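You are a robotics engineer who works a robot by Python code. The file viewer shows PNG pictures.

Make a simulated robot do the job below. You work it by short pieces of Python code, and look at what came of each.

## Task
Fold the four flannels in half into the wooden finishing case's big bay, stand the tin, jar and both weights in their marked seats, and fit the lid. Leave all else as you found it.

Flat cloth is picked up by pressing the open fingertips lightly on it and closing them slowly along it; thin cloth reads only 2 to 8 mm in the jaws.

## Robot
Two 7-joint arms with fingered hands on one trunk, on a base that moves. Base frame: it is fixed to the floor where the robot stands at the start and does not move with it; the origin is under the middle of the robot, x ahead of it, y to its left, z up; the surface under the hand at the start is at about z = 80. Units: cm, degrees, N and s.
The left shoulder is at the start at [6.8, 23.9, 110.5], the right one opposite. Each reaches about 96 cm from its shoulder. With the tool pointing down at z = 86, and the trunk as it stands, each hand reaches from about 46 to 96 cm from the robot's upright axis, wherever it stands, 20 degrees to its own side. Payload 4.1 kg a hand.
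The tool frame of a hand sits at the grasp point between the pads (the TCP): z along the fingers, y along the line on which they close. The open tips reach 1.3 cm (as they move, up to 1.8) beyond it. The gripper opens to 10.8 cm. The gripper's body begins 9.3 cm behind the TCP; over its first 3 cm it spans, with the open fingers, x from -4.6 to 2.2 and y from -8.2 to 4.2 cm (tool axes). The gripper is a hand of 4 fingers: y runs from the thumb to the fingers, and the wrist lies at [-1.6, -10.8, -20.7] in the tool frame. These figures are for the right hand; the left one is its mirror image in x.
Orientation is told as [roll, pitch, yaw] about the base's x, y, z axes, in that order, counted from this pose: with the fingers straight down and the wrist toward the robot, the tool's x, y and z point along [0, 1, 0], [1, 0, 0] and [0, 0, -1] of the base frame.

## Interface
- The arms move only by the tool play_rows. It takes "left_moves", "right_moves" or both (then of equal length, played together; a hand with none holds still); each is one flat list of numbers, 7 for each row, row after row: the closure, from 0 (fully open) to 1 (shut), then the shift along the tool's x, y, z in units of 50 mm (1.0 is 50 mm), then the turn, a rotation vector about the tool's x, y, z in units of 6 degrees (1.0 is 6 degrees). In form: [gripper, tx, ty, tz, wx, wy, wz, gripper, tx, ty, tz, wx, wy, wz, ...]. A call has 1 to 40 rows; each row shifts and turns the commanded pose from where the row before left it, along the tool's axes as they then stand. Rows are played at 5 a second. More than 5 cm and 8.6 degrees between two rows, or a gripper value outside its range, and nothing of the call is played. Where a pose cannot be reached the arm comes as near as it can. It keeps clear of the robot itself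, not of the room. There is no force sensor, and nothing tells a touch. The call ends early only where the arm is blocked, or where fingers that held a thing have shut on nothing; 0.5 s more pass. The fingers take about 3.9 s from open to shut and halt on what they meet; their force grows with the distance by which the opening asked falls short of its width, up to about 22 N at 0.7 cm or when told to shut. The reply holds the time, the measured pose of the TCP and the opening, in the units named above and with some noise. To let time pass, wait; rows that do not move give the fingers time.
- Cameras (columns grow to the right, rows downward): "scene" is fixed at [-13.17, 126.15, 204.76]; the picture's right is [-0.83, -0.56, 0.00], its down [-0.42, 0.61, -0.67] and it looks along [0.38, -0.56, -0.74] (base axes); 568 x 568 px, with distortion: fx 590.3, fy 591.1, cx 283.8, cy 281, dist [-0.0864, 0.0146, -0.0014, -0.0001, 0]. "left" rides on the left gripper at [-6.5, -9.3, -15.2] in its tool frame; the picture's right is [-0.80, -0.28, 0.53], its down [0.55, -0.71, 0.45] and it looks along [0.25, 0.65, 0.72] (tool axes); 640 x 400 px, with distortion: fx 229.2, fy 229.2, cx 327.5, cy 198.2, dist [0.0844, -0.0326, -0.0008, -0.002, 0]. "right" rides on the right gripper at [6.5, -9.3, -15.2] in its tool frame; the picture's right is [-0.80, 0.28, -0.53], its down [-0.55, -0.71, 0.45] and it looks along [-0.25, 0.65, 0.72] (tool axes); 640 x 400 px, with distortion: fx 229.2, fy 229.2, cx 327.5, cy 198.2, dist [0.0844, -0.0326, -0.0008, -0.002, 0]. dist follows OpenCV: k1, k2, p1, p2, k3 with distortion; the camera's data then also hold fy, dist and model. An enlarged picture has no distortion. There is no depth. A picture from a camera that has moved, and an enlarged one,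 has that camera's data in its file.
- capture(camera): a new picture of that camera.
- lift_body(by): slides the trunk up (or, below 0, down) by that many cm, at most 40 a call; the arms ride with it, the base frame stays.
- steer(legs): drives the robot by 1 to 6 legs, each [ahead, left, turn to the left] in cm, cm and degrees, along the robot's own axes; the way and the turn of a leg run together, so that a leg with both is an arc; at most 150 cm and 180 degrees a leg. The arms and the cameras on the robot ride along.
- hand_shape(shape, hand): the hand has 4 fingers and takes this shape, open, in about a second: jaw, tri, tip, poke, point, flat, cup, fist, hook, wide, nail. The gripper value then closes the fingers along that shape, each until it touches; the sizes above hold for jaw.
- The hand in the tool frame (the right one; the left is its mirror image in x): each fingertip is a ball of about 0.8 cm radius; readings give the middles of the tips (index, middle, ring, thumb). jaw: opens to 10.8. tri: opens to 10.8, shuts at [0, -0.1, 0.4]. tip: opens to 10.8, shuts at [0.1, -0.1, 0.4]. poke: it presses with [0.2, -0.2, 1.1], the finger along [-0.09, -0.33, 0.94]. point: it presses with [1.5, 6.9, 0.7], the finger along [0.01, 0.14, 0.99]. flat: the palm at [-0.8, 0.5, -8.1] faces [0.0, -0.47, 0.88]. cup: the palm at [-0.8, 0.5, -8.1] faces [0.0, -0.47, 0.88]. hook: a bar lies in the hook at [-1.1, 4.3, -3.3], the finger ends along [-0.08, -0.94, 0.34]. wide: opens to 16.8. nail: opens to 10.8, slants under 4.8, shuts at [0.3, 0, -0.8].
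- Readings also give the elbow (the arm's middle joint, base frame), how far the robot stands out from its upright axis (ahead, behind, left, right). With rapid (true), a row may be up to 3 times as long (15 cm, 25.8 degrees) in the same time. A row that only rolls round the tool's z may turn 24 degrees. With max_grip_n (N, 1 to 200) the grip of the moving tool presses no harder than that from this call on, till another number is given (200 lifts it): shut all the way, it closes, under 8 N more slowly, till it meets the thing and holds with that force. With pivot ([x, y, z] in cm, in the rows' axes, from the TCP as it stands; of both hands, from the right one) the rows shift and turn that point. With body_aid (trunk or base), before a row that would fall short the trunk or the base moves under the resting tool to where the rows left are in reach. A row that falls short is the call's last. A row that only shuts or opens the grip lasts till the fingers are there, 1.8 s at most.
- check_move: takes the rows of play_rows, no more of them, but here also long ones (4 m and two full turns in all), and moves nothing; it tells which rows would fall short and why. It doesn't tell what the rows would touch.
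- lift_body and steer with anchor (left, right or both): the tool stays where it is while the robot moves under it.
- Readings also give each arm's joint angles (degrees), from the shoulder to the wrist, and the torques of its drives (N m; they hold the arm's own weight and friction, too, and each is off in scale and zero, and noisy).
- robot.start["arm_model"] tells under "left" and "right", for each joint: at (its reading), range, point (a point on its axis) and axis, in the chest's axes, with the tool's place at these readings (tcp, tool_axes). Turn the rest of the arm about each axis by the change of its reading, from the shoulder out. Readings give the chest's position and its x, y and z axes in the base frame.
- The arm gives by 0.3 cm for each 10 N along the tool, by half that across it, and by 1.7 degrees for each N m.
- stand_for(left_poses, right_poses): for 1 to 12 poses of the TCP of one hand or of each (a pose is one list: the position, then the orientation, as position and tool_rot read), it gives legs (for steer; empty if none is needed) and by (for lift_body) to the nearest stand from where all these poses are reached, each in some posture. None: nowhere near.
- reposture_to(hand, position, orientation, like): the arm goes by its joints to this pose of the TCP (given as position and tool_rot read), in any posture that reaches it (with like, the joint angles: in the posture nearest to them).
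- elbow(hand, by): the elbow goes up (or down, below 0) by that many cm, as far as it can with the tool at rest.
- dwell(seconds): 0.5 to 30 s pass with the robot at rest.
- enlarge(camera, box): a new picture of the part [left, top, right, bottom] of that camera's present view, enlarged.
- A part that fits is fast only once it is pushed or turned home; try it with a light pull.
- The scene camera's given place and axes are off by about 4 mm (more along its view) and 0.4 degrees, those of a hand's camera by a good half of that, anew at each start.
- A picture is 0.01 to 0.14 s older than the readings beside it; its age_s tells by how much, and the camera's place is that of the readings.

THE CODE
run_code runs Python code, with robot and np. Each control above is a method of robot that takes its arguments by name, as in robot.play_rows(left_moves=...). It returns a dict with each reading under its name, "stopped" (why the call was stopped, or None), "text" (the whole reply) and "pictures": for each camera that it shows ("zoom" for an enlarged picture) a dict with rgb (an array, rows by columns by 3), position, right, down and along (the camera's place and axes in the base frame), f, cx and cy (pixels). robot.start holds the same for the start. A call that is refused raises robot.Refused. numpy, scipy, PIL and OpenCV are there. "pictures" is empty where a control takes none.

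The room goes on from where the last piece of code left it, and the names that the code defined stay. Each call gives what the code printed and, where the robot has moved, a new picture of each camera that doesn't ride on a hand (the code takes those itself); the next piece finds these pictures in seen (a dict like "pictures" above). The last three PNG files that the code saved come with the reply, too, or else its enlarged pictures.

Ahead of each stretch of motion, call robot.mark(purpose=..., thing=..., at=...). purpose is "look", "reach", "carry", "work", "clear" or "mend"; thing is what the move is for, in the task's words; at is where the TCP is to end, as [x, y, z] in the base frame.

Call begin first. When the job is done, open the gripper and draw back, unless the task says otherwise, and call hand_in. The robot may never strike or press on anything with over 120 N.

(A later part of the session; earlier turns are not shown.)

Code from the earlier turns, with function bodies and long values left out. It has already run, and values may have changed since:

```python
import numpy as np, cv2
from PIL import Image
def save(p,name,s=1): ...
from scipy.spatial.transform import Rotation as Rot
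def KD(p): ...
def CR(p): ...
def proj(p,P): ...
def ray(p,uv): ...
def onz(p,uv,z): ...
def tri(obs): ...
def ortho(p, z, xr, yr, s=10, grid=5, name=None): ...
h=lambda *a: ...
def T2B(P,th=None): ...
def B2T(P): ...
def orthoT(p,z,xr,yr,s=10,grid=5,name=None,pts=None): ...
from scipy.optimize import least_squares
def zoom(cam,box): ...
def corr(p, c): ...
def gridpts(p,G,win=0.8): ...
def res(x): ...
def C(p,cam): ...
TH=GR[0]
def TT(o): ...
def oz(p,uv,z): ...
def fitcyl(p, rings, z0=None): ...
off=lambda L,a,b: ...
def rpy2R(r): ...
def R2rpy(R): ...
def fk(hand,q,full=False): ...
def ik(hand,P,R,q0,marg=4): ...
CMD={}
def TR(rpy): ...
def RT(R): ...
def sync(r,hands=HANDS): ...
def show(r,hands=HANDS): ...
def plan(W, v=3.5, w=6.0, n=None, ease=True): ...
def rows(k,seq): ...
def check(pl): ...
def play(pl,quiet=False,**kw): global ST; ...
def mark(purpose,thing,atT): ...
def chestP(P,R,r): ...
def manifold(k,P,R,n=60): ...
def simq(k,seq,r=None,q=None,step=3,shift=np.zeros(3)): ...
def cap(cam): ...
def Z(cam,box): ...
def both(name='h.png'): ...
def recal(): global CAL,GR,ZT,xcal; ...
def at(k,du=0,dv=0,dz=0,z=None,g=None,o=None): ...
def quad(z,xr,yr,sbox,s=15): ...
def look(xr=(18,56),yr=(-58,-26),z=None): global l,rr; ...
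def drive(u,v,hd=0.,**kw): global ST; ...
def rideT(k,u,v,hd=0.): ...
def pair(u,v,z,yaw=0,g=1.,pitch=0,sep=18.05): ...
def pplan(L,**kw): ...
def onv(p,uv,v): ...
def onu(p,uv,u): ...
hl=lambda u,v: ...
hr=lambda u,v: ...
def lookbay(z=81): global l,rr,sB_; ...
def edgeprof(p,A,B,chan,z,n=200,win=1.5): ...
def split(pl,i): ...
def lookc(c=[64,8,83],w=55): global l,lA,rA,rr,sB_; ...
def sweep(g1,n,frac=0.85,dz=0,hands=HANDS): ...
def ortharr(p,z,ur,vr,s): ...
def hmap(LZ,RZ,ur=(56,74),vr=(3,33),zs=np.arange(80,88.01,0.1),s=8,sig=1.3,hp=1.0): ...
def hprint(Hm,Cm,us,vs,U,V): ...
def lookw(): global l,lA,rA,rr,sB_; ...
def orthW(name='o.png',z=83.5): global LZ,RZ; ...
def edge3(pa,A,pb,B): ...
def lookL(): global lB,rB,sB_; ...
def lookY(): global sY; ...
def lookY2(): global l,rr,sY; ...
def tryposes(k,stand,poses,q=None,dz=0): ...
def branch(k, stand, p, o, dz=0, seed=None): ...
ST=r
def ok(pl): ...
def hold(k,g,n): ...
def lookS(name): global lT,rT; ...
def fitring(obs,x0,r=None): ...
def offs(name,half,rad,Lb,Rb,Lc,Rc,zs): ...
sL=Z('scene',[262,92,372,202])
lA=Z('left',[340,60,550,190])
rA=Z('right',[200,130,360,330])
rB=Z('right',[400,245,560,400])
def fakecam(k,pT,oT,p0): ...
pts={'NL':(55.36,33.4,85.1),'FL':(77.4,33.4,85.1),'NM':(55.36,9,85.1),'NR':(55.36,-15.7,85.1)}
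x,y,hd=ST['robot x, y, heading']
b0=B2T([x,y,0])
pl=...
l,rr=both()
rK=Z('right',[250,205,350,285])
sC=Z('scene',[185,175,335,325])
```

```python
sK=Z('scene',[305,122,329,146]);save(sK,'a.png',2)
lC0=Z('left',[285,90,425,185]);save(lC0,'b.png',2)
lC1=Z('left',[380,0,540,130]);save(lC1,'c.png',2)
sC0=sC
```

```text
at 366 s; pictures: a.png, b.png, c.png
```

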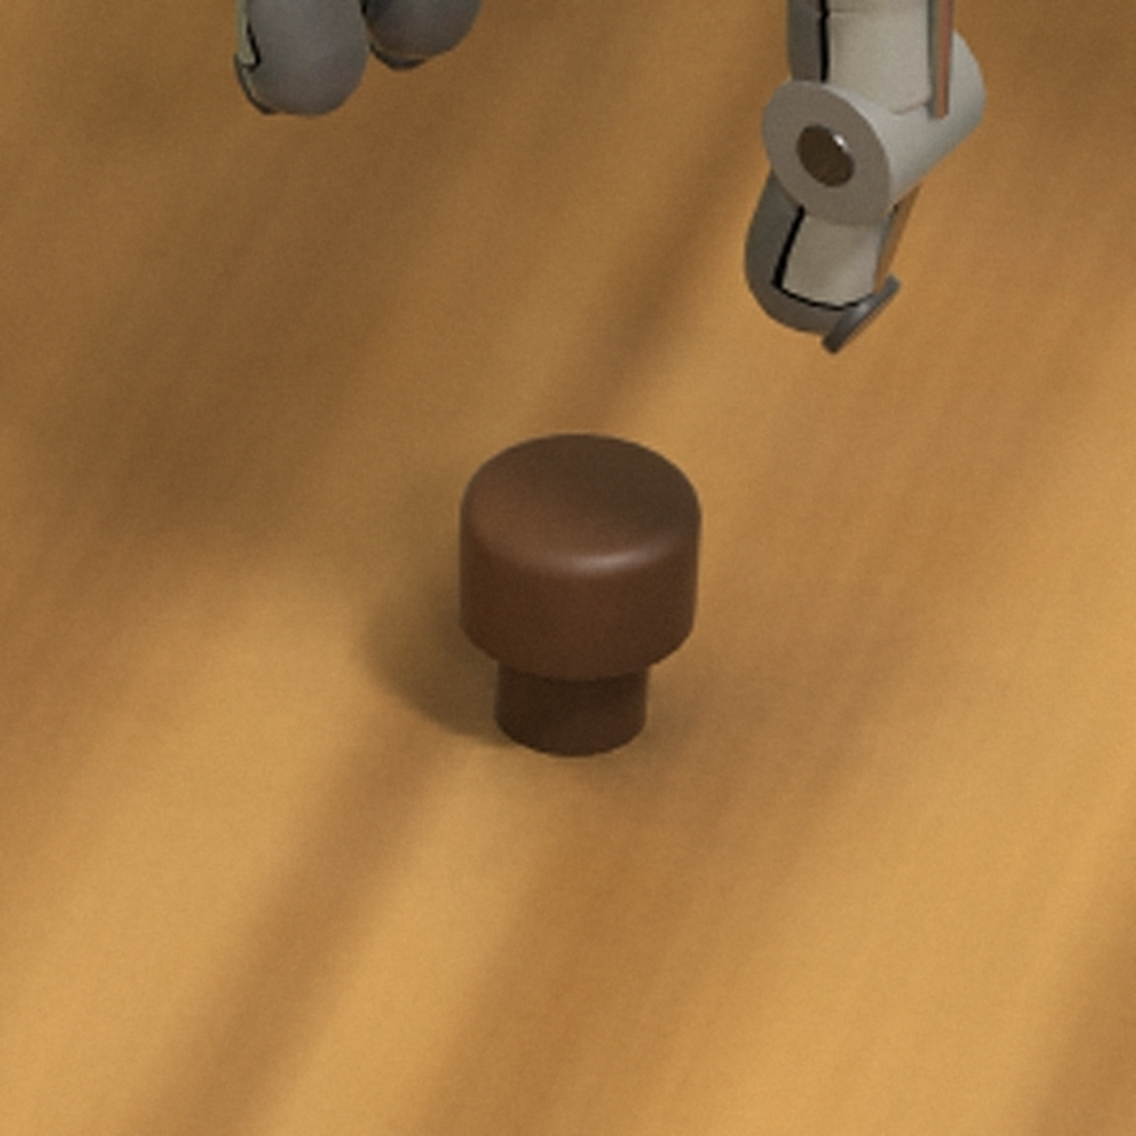

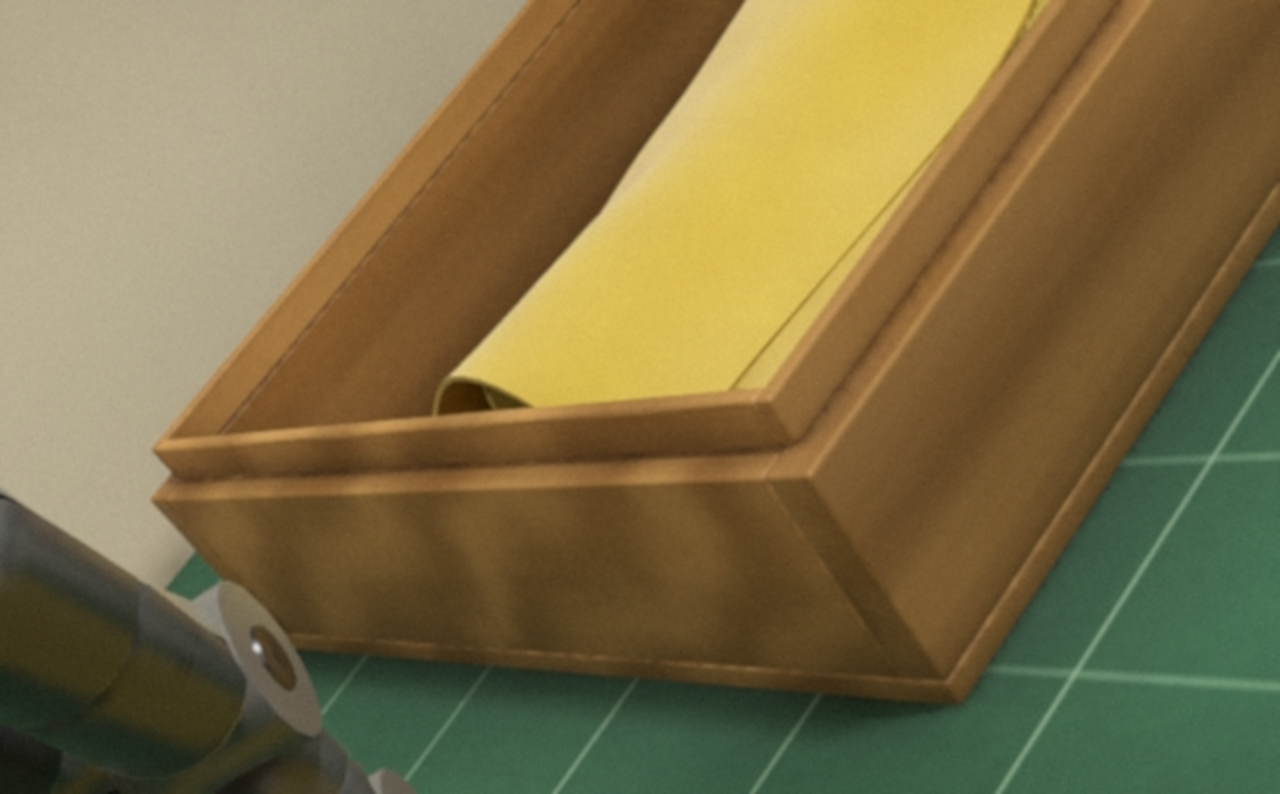

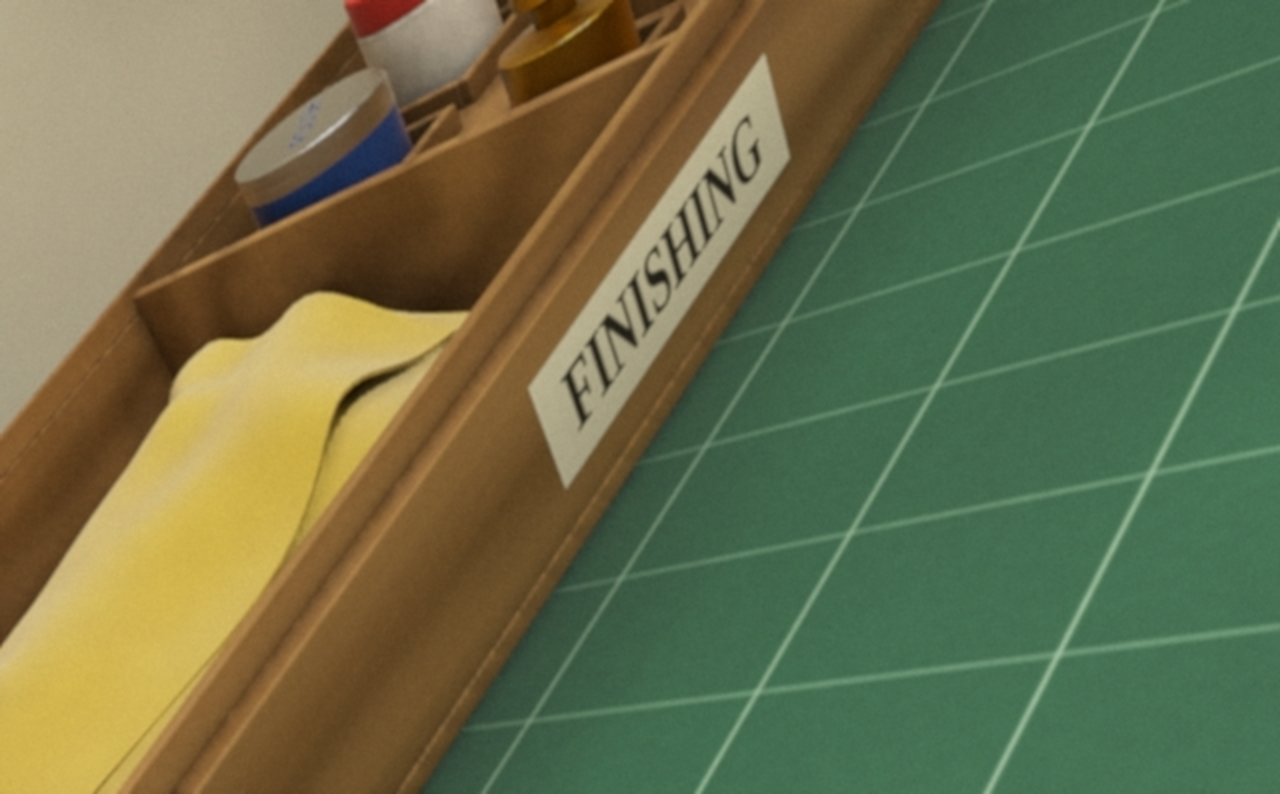

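```python
base=[h(*p) for p in [(498,718),(520,743),(570,756),(620,745),(645,718)]]
hb=[h(*p) for p in [(464,620),(490,655),(540,675),(578,680),(620,676),(665,655),(692,620)]]
ht=[h(*p) for p in [(465,500),(490,462),(535,440),(580,434),(630,442),(675,467),(698,500)]]
print(fitcyl(sK,[(base,0),(hb,1),(ht,1)],83.92))
print('top',fitring([(sK,[(465,500),(490,462),(535,440),(580,434),(630,442),(675,467),(698,500)]),(rK,[(530,455),(585,440),(650,458),(700,510),(725,590),(715,650),(680,700)])],[64.2,-46.6,87.5,1.35]))
print('head bottom',fitring([(sK,[(464,620),(490,655),(540,675),(578,680),(620,676),(665,655),(692,620)]),(rK,[(420,550),(407,600),(406,655),(425,700),(470,735),(530,755),(580,748)])],[64.2,-46.6,85.6,1.35]))
for n,a,b in [('shoulder NL',(811,476),(625,1022)),('shoulder FL',(152,497),(41,872)),('lip NL',(772,403),(611,986)),('lip FL',(154,449),(62,846)),('bottom NL',(962,703),(628,1116))]:
    print(n,TT([(lC0,h(*a)),(sC0,h(*b))]))
print('scene NR shoulder',oz(sC0,[h(1008,151)],85.1),'lip NR, FR',oz(sC0,[h(990,139),h(519,43)],86.0))
```

```text
(array([ 64.2 , -46.55,  85.29,  86.81,   0.87,   1.34]), np.float64(0.030727906896848456))
top (array([ 64.21, -46.81,  86.62,   1.36]), np.float64(0.078))
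head bottom (array([ 64.17, -46.66,  85.25,   1.37]), np.float64(0.085))
shoulder NL (array([55.5 , 33.63, 85.24]), [0.01, 0.01])
shoulder FL (array([77.59, 33.39, 85.17]), [0.05, 0.05])
lip NL (array([56.23, 32.93, 86.13]), [0.02, 0.02])
lip FL (array([76.93, 32.77, 86.13]), [0.04, 0.04])
bottom NL (array([55.48, 33.65, 80.01]), [0.03, 0.03])
scene NR shoulder [[ 55.38 -15.63  85.1 ]] lip NR, FR [[ 56.05 -15.09  86.  ]
 [ 76.79 -15.04  86.  ]]
at 366 s; pictures: none, as the robot has not moved
```

```python
K=np.array([64.17,-46.63,86.35])
mark('reach','lid',K)
pl=plan({'right':[((K[0],K[1],89),[0,0,-30],.54),(K,[0,0,-30],.57)]},n=6);ok(pl)
r=play(pl);assert not r['stopped']
r=play(hold('right',1.0,1),max_grip_n=200)
rK0=Z('right',[270,190,390,300]);save(rK0,'a.png',2)
rF0=cap('right');ST0=r
sL0=Z('scene',[258,92,368,202]);save(sL0,'b.png',2)
```

```text
t 367.8 stopped None base [-0.23 17.32] 0.18 chest z 110.37
right T [ 64.18 -46.66  86.32] [  0.1    0.2  -29.72] cmd [ 64.17 -46.63  86.35] w 4.73 elbow [ 21.59 -41.78 115.6 ]
   q [57.8, 89.9, -70.4, 70.2, -96.4, 44.7, -147.8] tq [15.19, 19.42, 8.97, -4.19, 0.72, -0.45, -0.12]
   tips [[0.98, 3.1, 0.45], [-1.0, 3.16, 0.41], [-2.8, 3.19, -0.05], [-0.31, -3.09, 0.31]]
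t 370.1 stopped None base [-0.23 17.32] 0.18 chest z 110.37
right T [ 64.21 -46.66  86.31] [  0.     0.2  -29.72] cmd [ 64.17 -46.63  86.35] w 1.79 elbow [ 21.61 -41.7  115.5 ]
   q [57.8, 89.9, -70.4, 70.1, -96.4, 44.8, -147.9] tq [15.9, 19.35, 9.95, -4.11, 0.82, -0.57, -0.16]
   tips [[0.91, 1.41, 0.38], [-0.91, 1.42, 0.35], [-2.71, 0.87, 0.09], [-0.07, -2.22, 0.33]]
at 370 s; pictures: scene, a.png, b.png
```

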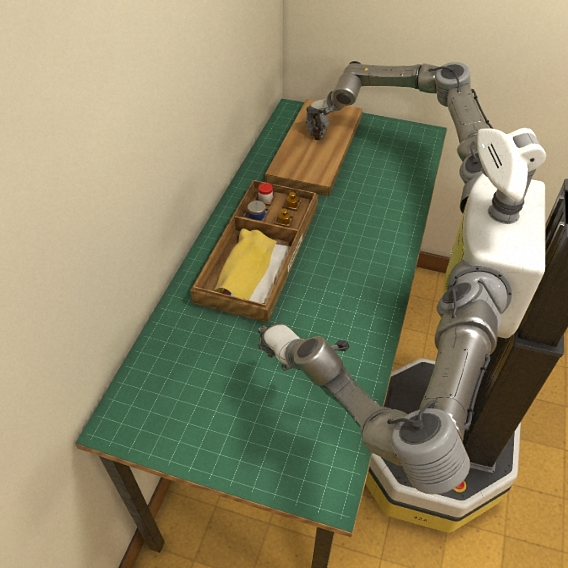

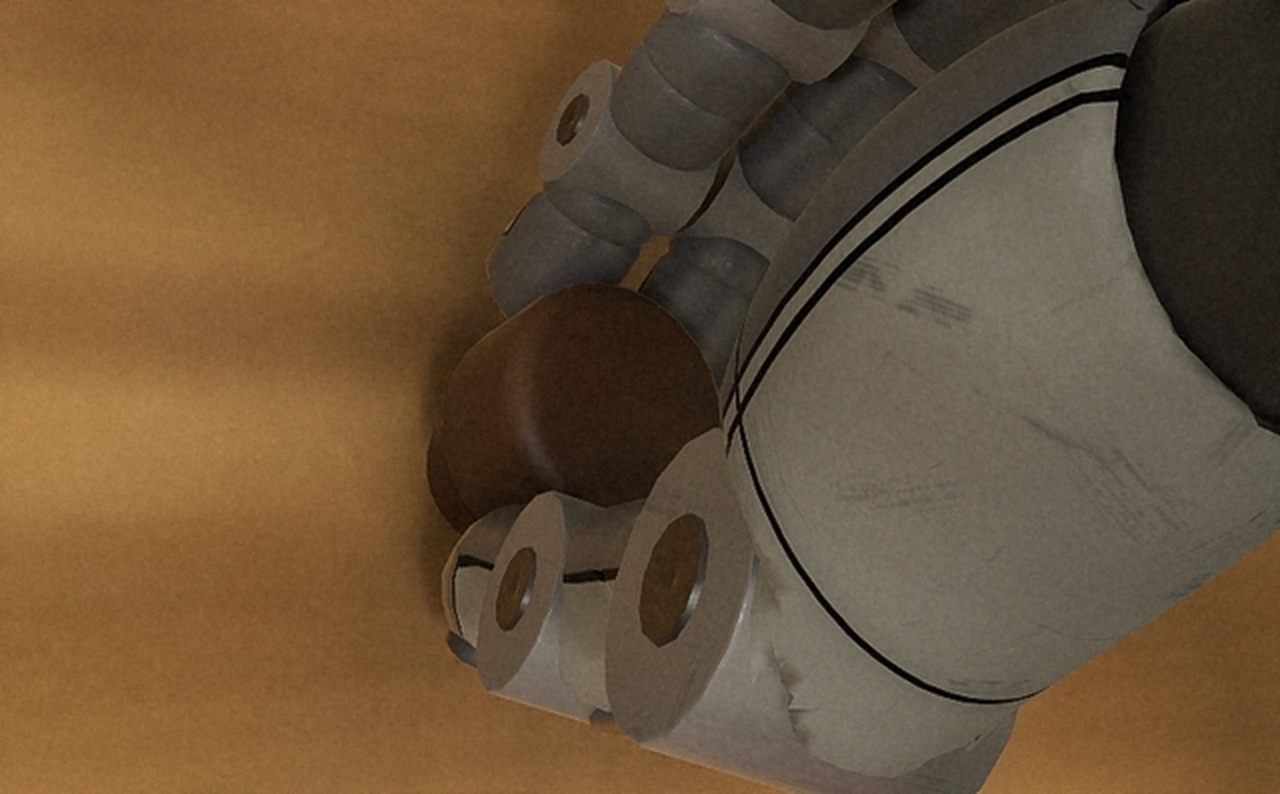

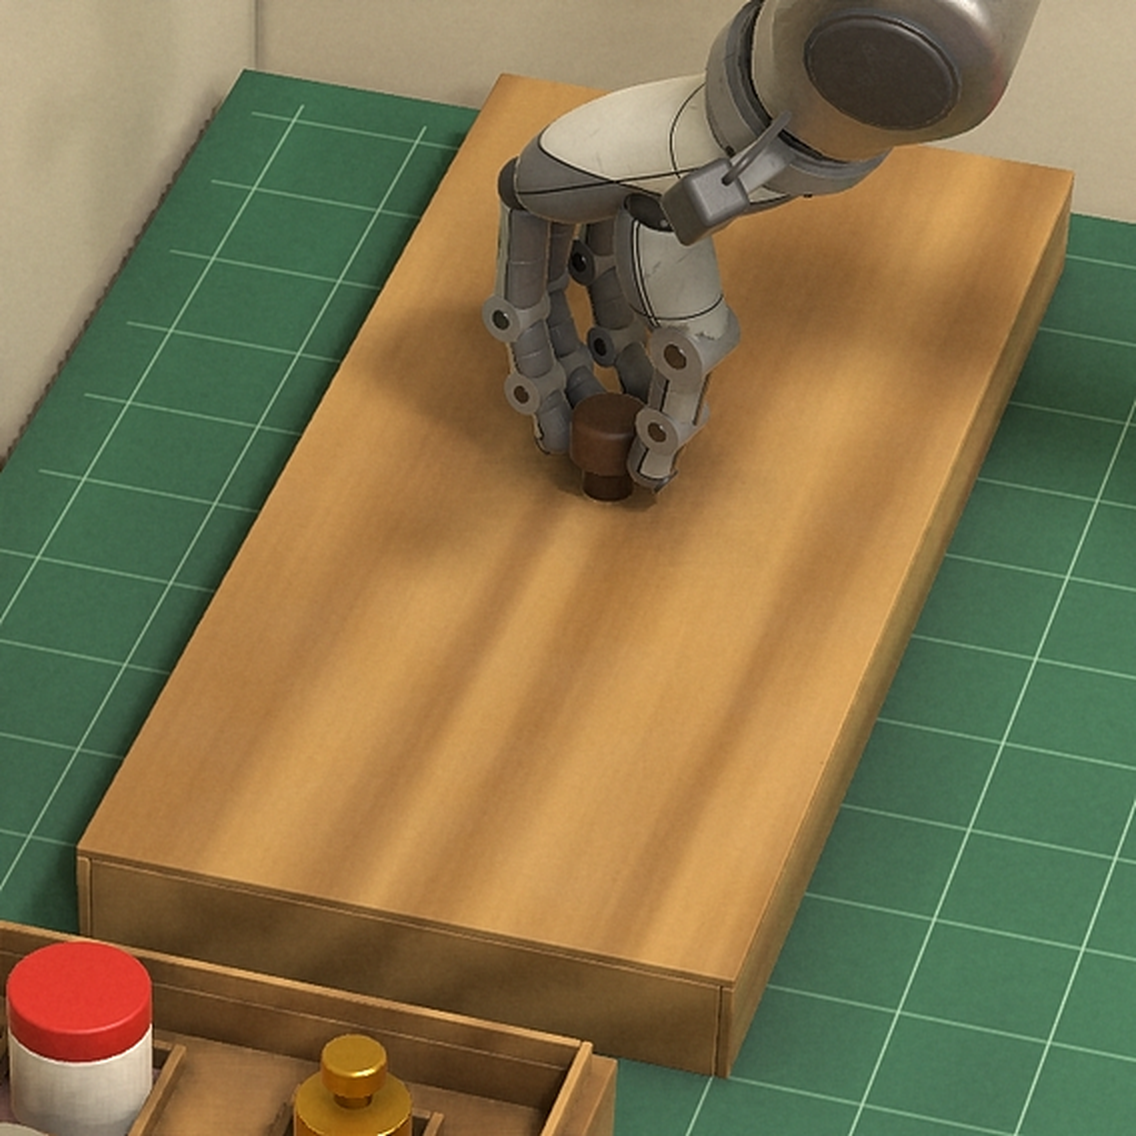

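```python
mark('carry','lid',[66.4,8.9,91.8])
pl=plan({'right':[((K[0],K[1],97.6),[0,0,-30],1.)]},n=12);ok(pl)
r=play(pl)
rK1=Z('right',[270,190,390,300]);save(rK1,'a.png',2)
sL1=Z('scene',[258,62,378,182]);save(sL1,'b.png',2)
rF1=cap('right');Image.fromarray(np.vstack([rF0['rgb'],rF1['rgb']])).resize((960,1200),Image.LANCZOS).save('h.png')
```

```text
t 373.7 stopped None base [-0.23 17.32] 0.18 chest z 110.48
right T [ 64.26 -46.64  97.61] [  0.1    0.2  -29.72] cmd [ 64.17 -46.63  97.6 ] w 1.68 elbow [ 20.53 -41.49 119.3 ]
   q [67.4, 93.6, -67.8, 69.7, -93.6, 56.8, -153.0] tq [16.05, 17.51, 11.92, -4.51, 0.95, -0.83, -0.08]
   tips [[0.91, 1.41, 0.38], [-0.92, 1.46, 0.39], [-2.71, 0.87, 0.09], [-0.11, -1.96, 0.33]]
at 374 s; pictures: scene, a.png, b.png, h.png
```

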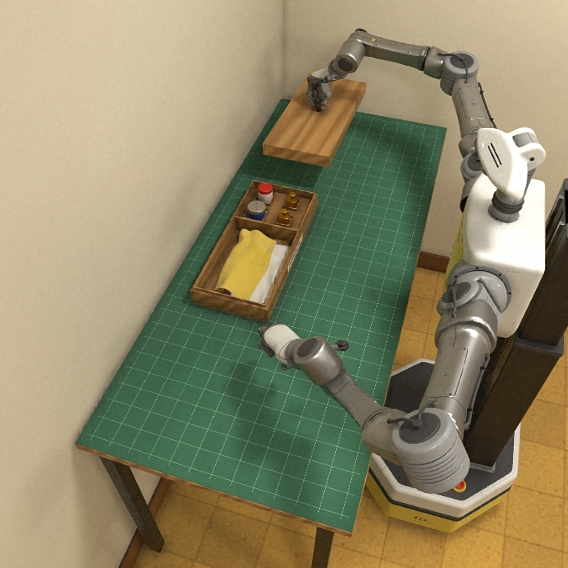

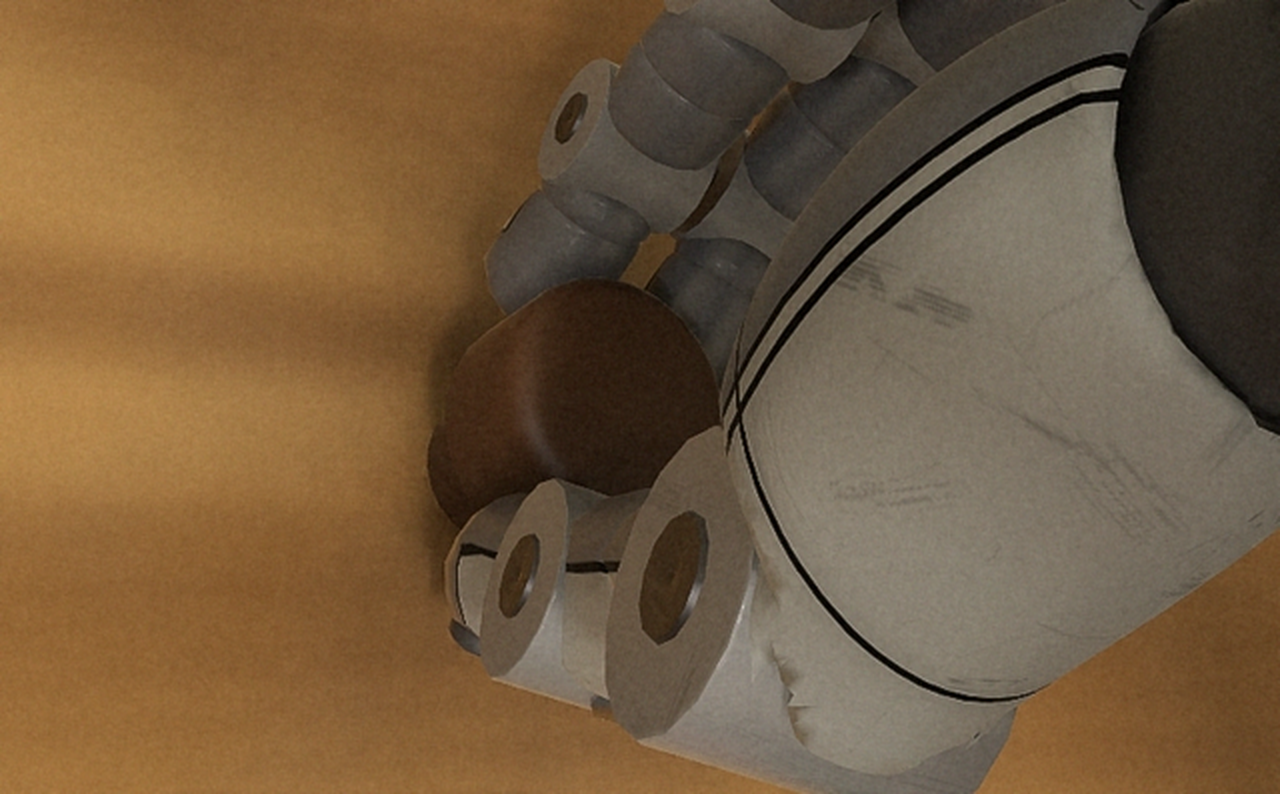

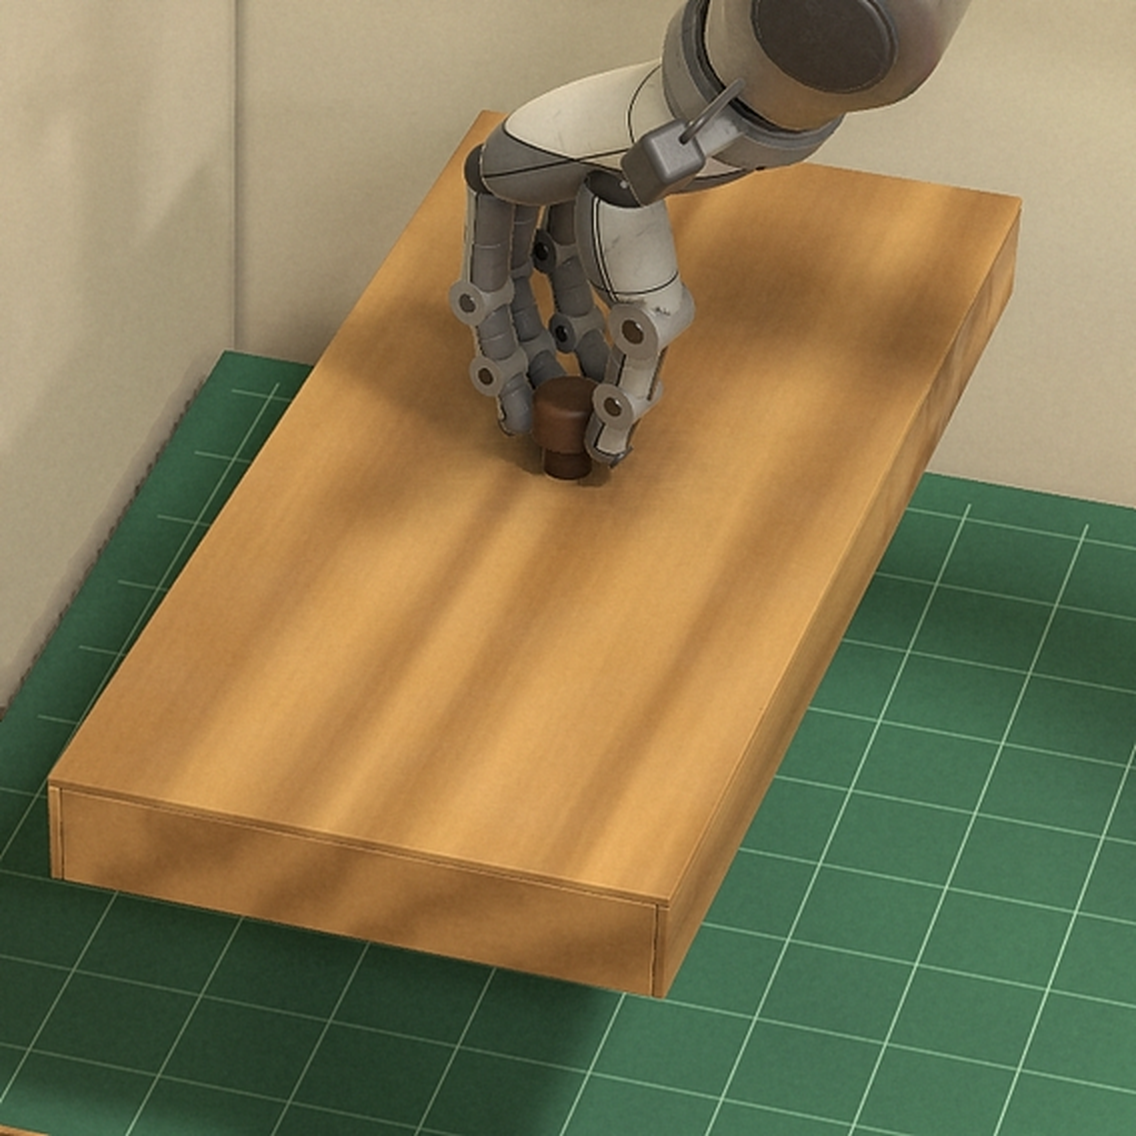

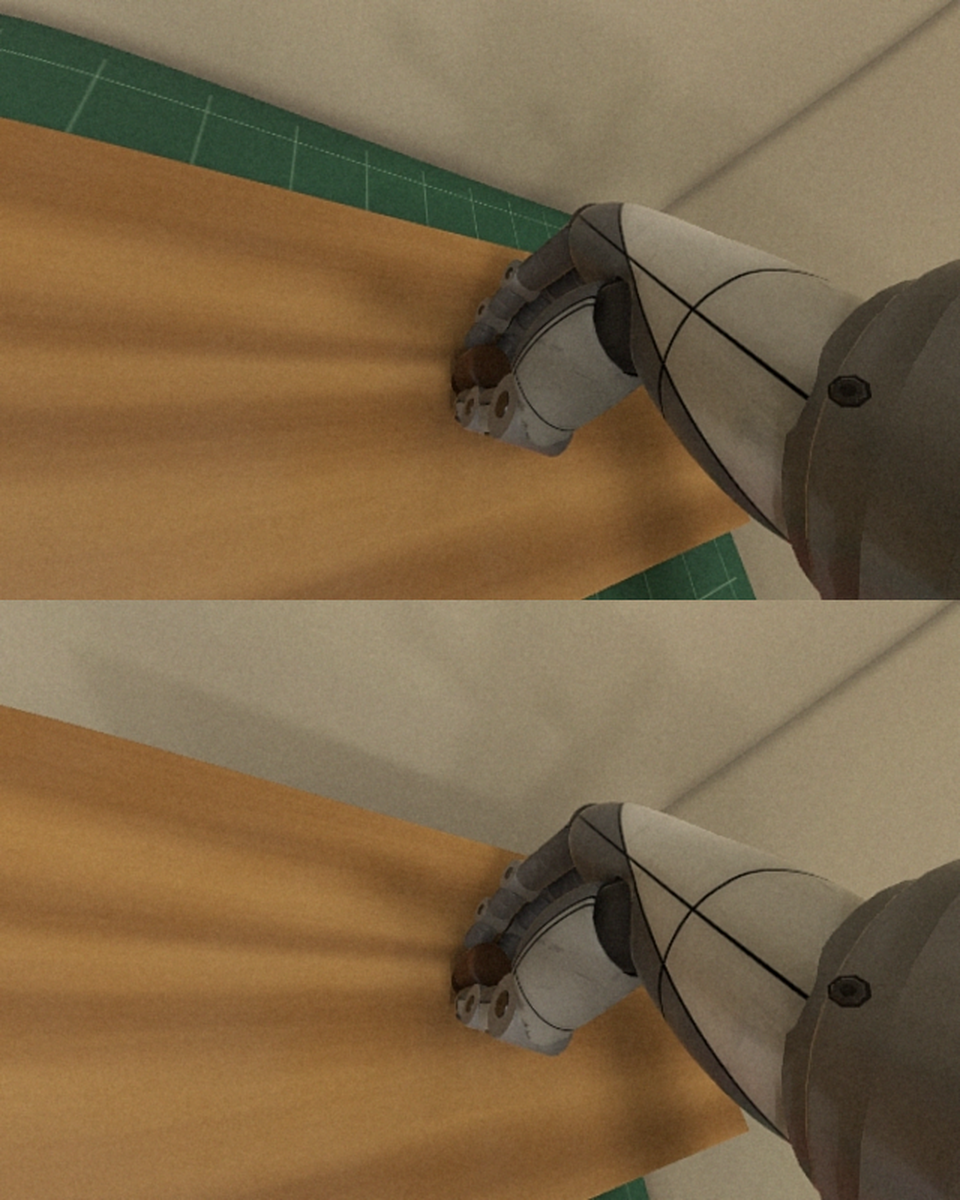

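```python
LD=[11.02,24.55,4.2]
def lidpts(x,D=None):
    D=D or LD;R=Rot.from_euler('xyz',x[3:6],degrees=True).as_matrix();o={}
    for n,(a,b) in dict(FL=(1,1),FR=(1,-1),NL=(-1,1),NR=(-1,-1)).items():
        o['b'+n]=x[:3]+R@np.array([a*D[0],b*D[1],0]);o['t'+n]=x[:3]+R@np.array([a*D[0],b*D[1],D[2]])
    o['knob']=x[:3]+R@np.array([0,0,D[2]+2.05])
    return o
def rayT(p,uv):
    C0=B2T(p['position']);X=B2T(onz(p,[uv],60.))[0];d=X-C0;d/=np.linalg.norm(d)
    return np.array(C0,float),d
def B2Tx(P):
    c,s=np.cos(np.radians(TH)),np.sin(np.radians(TH));P=np.array(P,float);return np.array([c*P[0]+s*P[1],-s*P[0]+c*P[1],P[2]])
def rayT(p,uv):
    C0=B2Tx(p['position']);X=B2Tx(onz(p,[uv],20.)[0]);d=X-C0;d/=np.linalg.norm(d);return C0,d
def fitlid(P,E=(),x0=None,knob=None,dims=False,wk=1.0):
    # P: (pic,uv,corner); E: (pic,uv,cornerA,cornerB)
    RP=[(rayT(p,uv),n) for p,uv,n in P];RE=[(rayT(p,uv),a,b) for p,uv,a,b in E]
    def rs(x):
        L=lidpts(x,list(x[6:9]) if dims else None);o=[]
        for (c,d),n in RP: o+=list(np.cross(L[n]-c,d))
        for (c,d),a,b in RE:
            nrm=np.cross(d,L[b]-L[a]);nrm/=np.linalg.norm(nrm);o.append((L[a]-c)@nrm)
        if knob is not None: o+=list((L['knob']-knob)*wk)
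        if dims: o+=[(x[2]-x0[2])*10,x[3]*10,x[4]*10]
        return o
    f=least_squares(rs,np.r_[x0,LD] if dims else x0);return f.x.round(2),round(abs(f.fun).max(),3)
P0=[(sL0,h(*q),n) for n,q in dict(tFL=(77,847),tNL=(736,980),tNR=(1074,172),tFR=(500,73),bNL=(728,1076),bNR=(1066,252)).items()]
print(fitlid(P0,x0=np.array([64.2,-46.6,79.7,0,0,0]),dims=True))
print(fitlid(P0+[(rF0,hl(749,521),'tNR')],[(rF0,hl(0,116),'tFL','tFR'),(rF0,hl(528,253),'tFL','tFR')],x0=np.array([64.2,-46.6,79.7,0,0,0])))
P1=[(sL1,h(*q),n) for n,q in dict(tFL=(47,779),tNL=(672,900),tNR=(1022,198),tFR=(481,110),bFL=(50,876),bNL=(665,998),bNR=(1011,292)).items()]
print(fitlid(P1+[(rF1,hr(749,1130),'tNR')],[(rF1,hr(0,705),'tFL','tFR'),(rF1,hr(516,853),'tFL','tFR')],x0=np.array([64.2,-46.6,91,0,0,0])))
print(fitlid(P1,x0=np.array([64.2,-46.6,91,0,0,0]),knob=np.array([64.26,-46.6,97.2])))
```

```text
(array([ 64.41, -47.32,  79.7 ,   0.  ,  -0.  ,   0.07,  11.07,  24.78,   3.64]), np.float64(0.156))
(array([ 64.24, -46.79,  79.63,  -0.15,   0.54,  -0.04]), np.float64(0.481))
(array([ 64.3 , -46.7 ,  90.9 ,   0.93,   1.03,  -1.48]), np.float64(0.127))
(array([ 64.28, -46.52,  91.03,   0.97,   0.88,  -1.42]), np.float64(0.121))
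at 374 s; pictures: none, as the robot has not moved
```

```python
def rotT(k,d):
    # orientation (T rpy) after turning the commanded pose by d (deg) about T's u,v,z
    rv=T2B(np.array(d,float));return RT(Rot.from_rotvec(np.radians(rv)).as_matrix()@CMD[k][1])
o1=rotT('right',[-0.95,-0.95,1.45]);print(o1)
pl=plan({'right':[((65.2,-20,97.8),o1,1.),((66.15,7.5,97.3),o1,1.),((66.21,9.0,95.5),o1,1.),((66.21,9.0,93.7),o1,1.)]},v=2.6);ok(pl)
print(len(pl['right']))
# slow the last part
r=play(pl)
def lookLid():
    global lC,lD,sC,rF
    lC=Z('left',[275,60,425,185]);save(lC,'a.png',2)
    sC=Z('scene',[180,165,340,325]);save(sC,'b.png',2)
    rF=cap('right');lD=Z('left',[380,0,540,130])
    Image.fromarray(np.vstack([lD['rgb'],rF['rgb']])).resize((960,int((lD['rgb'].shape[0]+400)*1.5)),Image.LANCZOS).save('h.png');print(lD['rgb'].shape)
lookLid()
```

```text
[ -0.36  -1.29 -28.55]
28
t 380.6 stopped None base [-0.23 17.32] 0.18 chest z 110.37
right T [66.3   9.01 93.72] [ -0.4   -1.2  -28.42] cmd [66.21  9.   93.7 ] w 1.68 elbow [ 44.9  -18.58 116.9 ]
   q [88.9, 43.2, -71.6, 93.2, -121.6, 96.1, -86.0] tq [22.96, 10.01, 12.08, -2.12, -0.46, 0.02, -0.04]
   tips [[1.0, 1.38, 0.37], [-1.09, 1.39, 0.4], [-2.71, 0.87, 0.09], [-0.11, -1.96, 0.33]]
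(397, 640, 3)
at 381 s; pictures: scene, a.png, b.png, h.png
```

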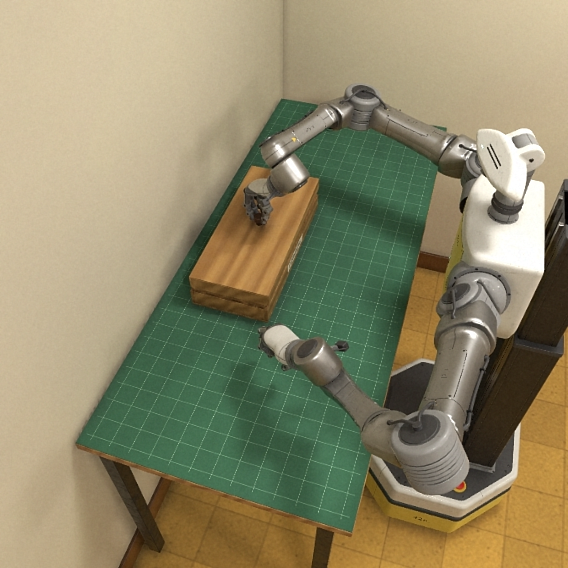

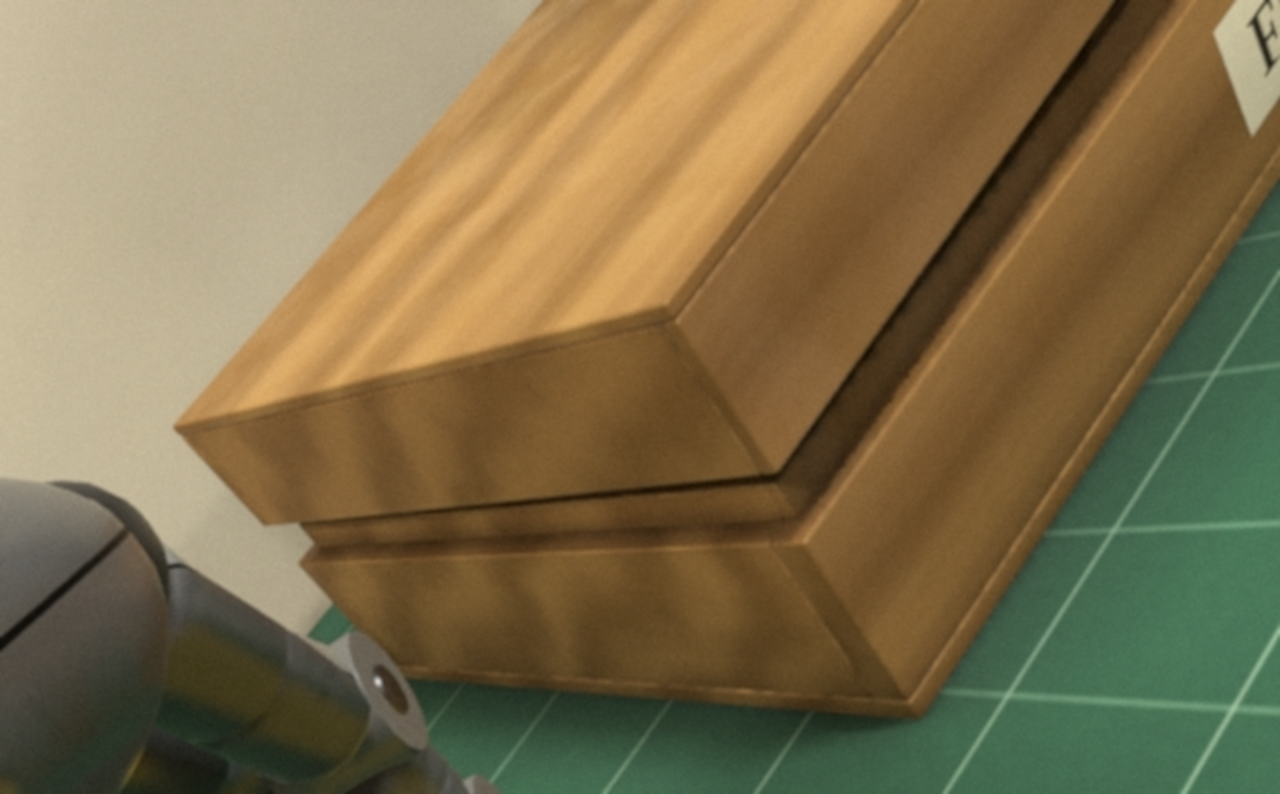

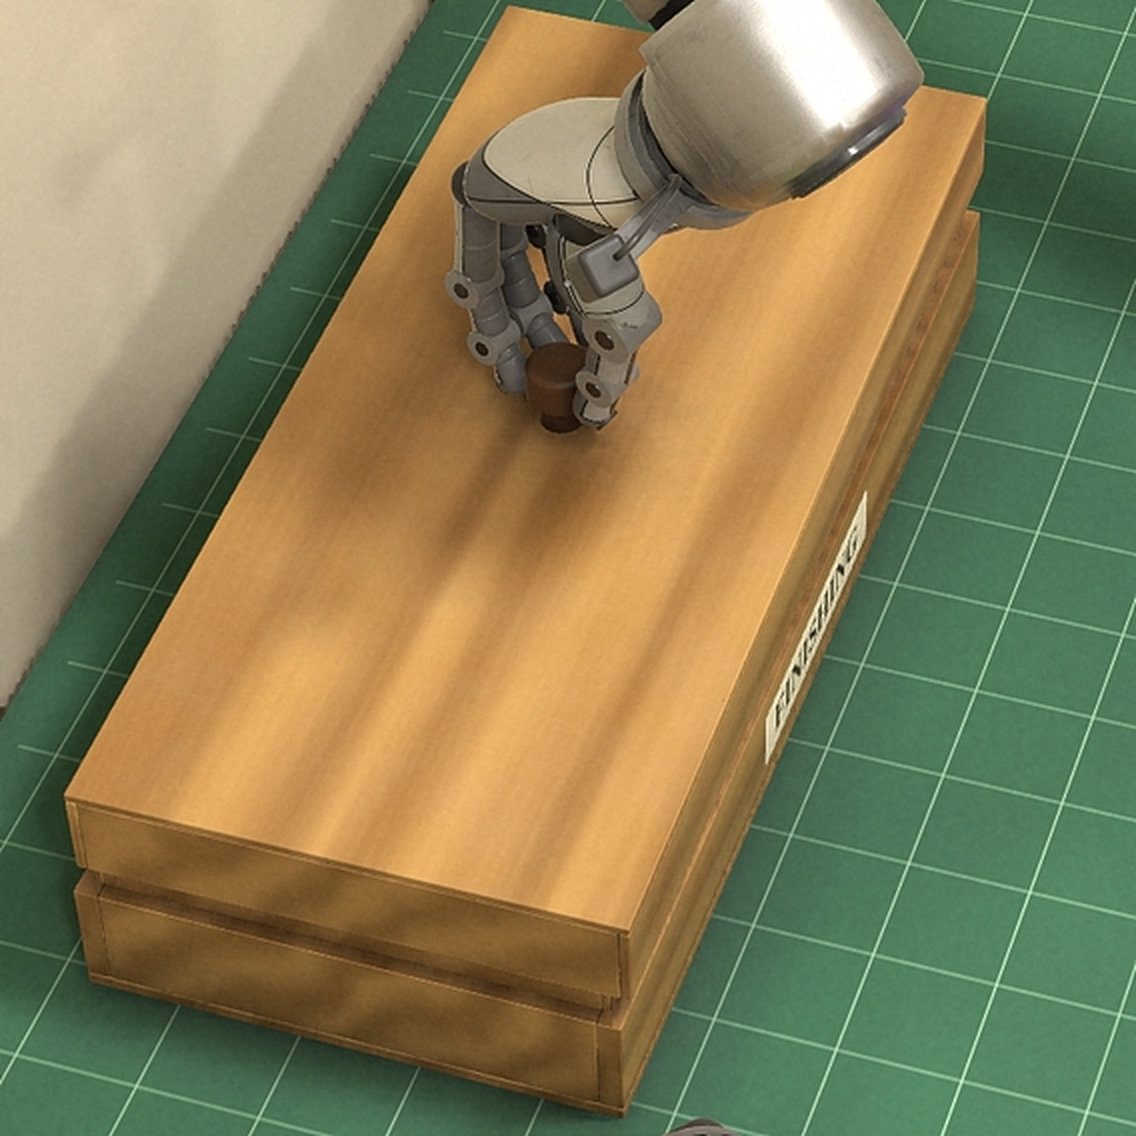

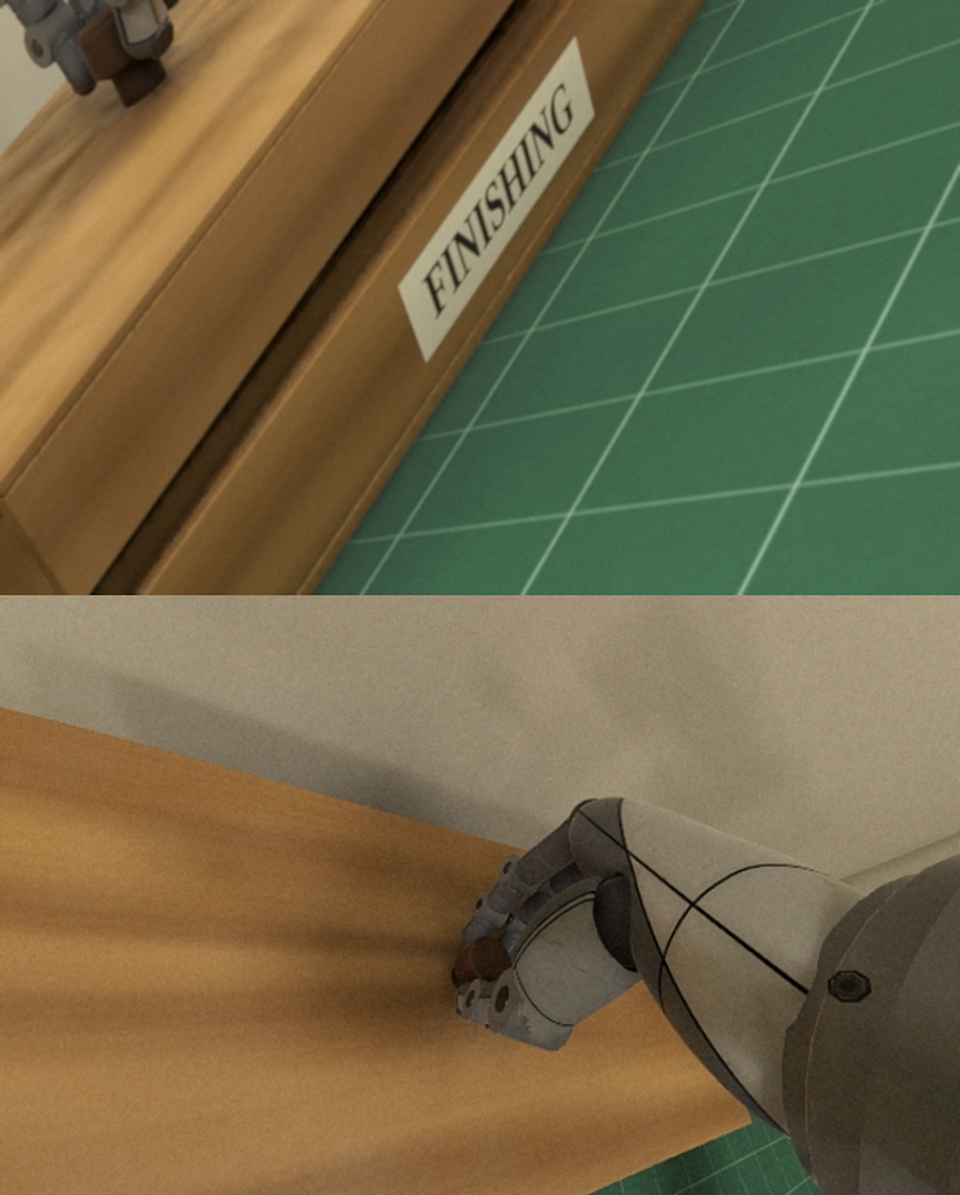

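```python
def corners():
    global zs_
    zs_={}
    ims=[]
    for n,p in (('FL',(77.4,33.5,87.3)),('NL',(55.4,33.5,87.3)),('NR',(55.4,-15.7,87.3))):
        s=cap('scene') if n=='FL' else s
        uv=proj(s,T2B(p))[0];z=Z('scene',[uv[0]-16,uv[1]-16,uv[0]+16,uv[1]+16]);zs_[n]=z;save(z,'s'+n+'.png',2)
corners()
```

```text
at 381 s; pictures: sFL.png, sNL.png, sNR.png
```

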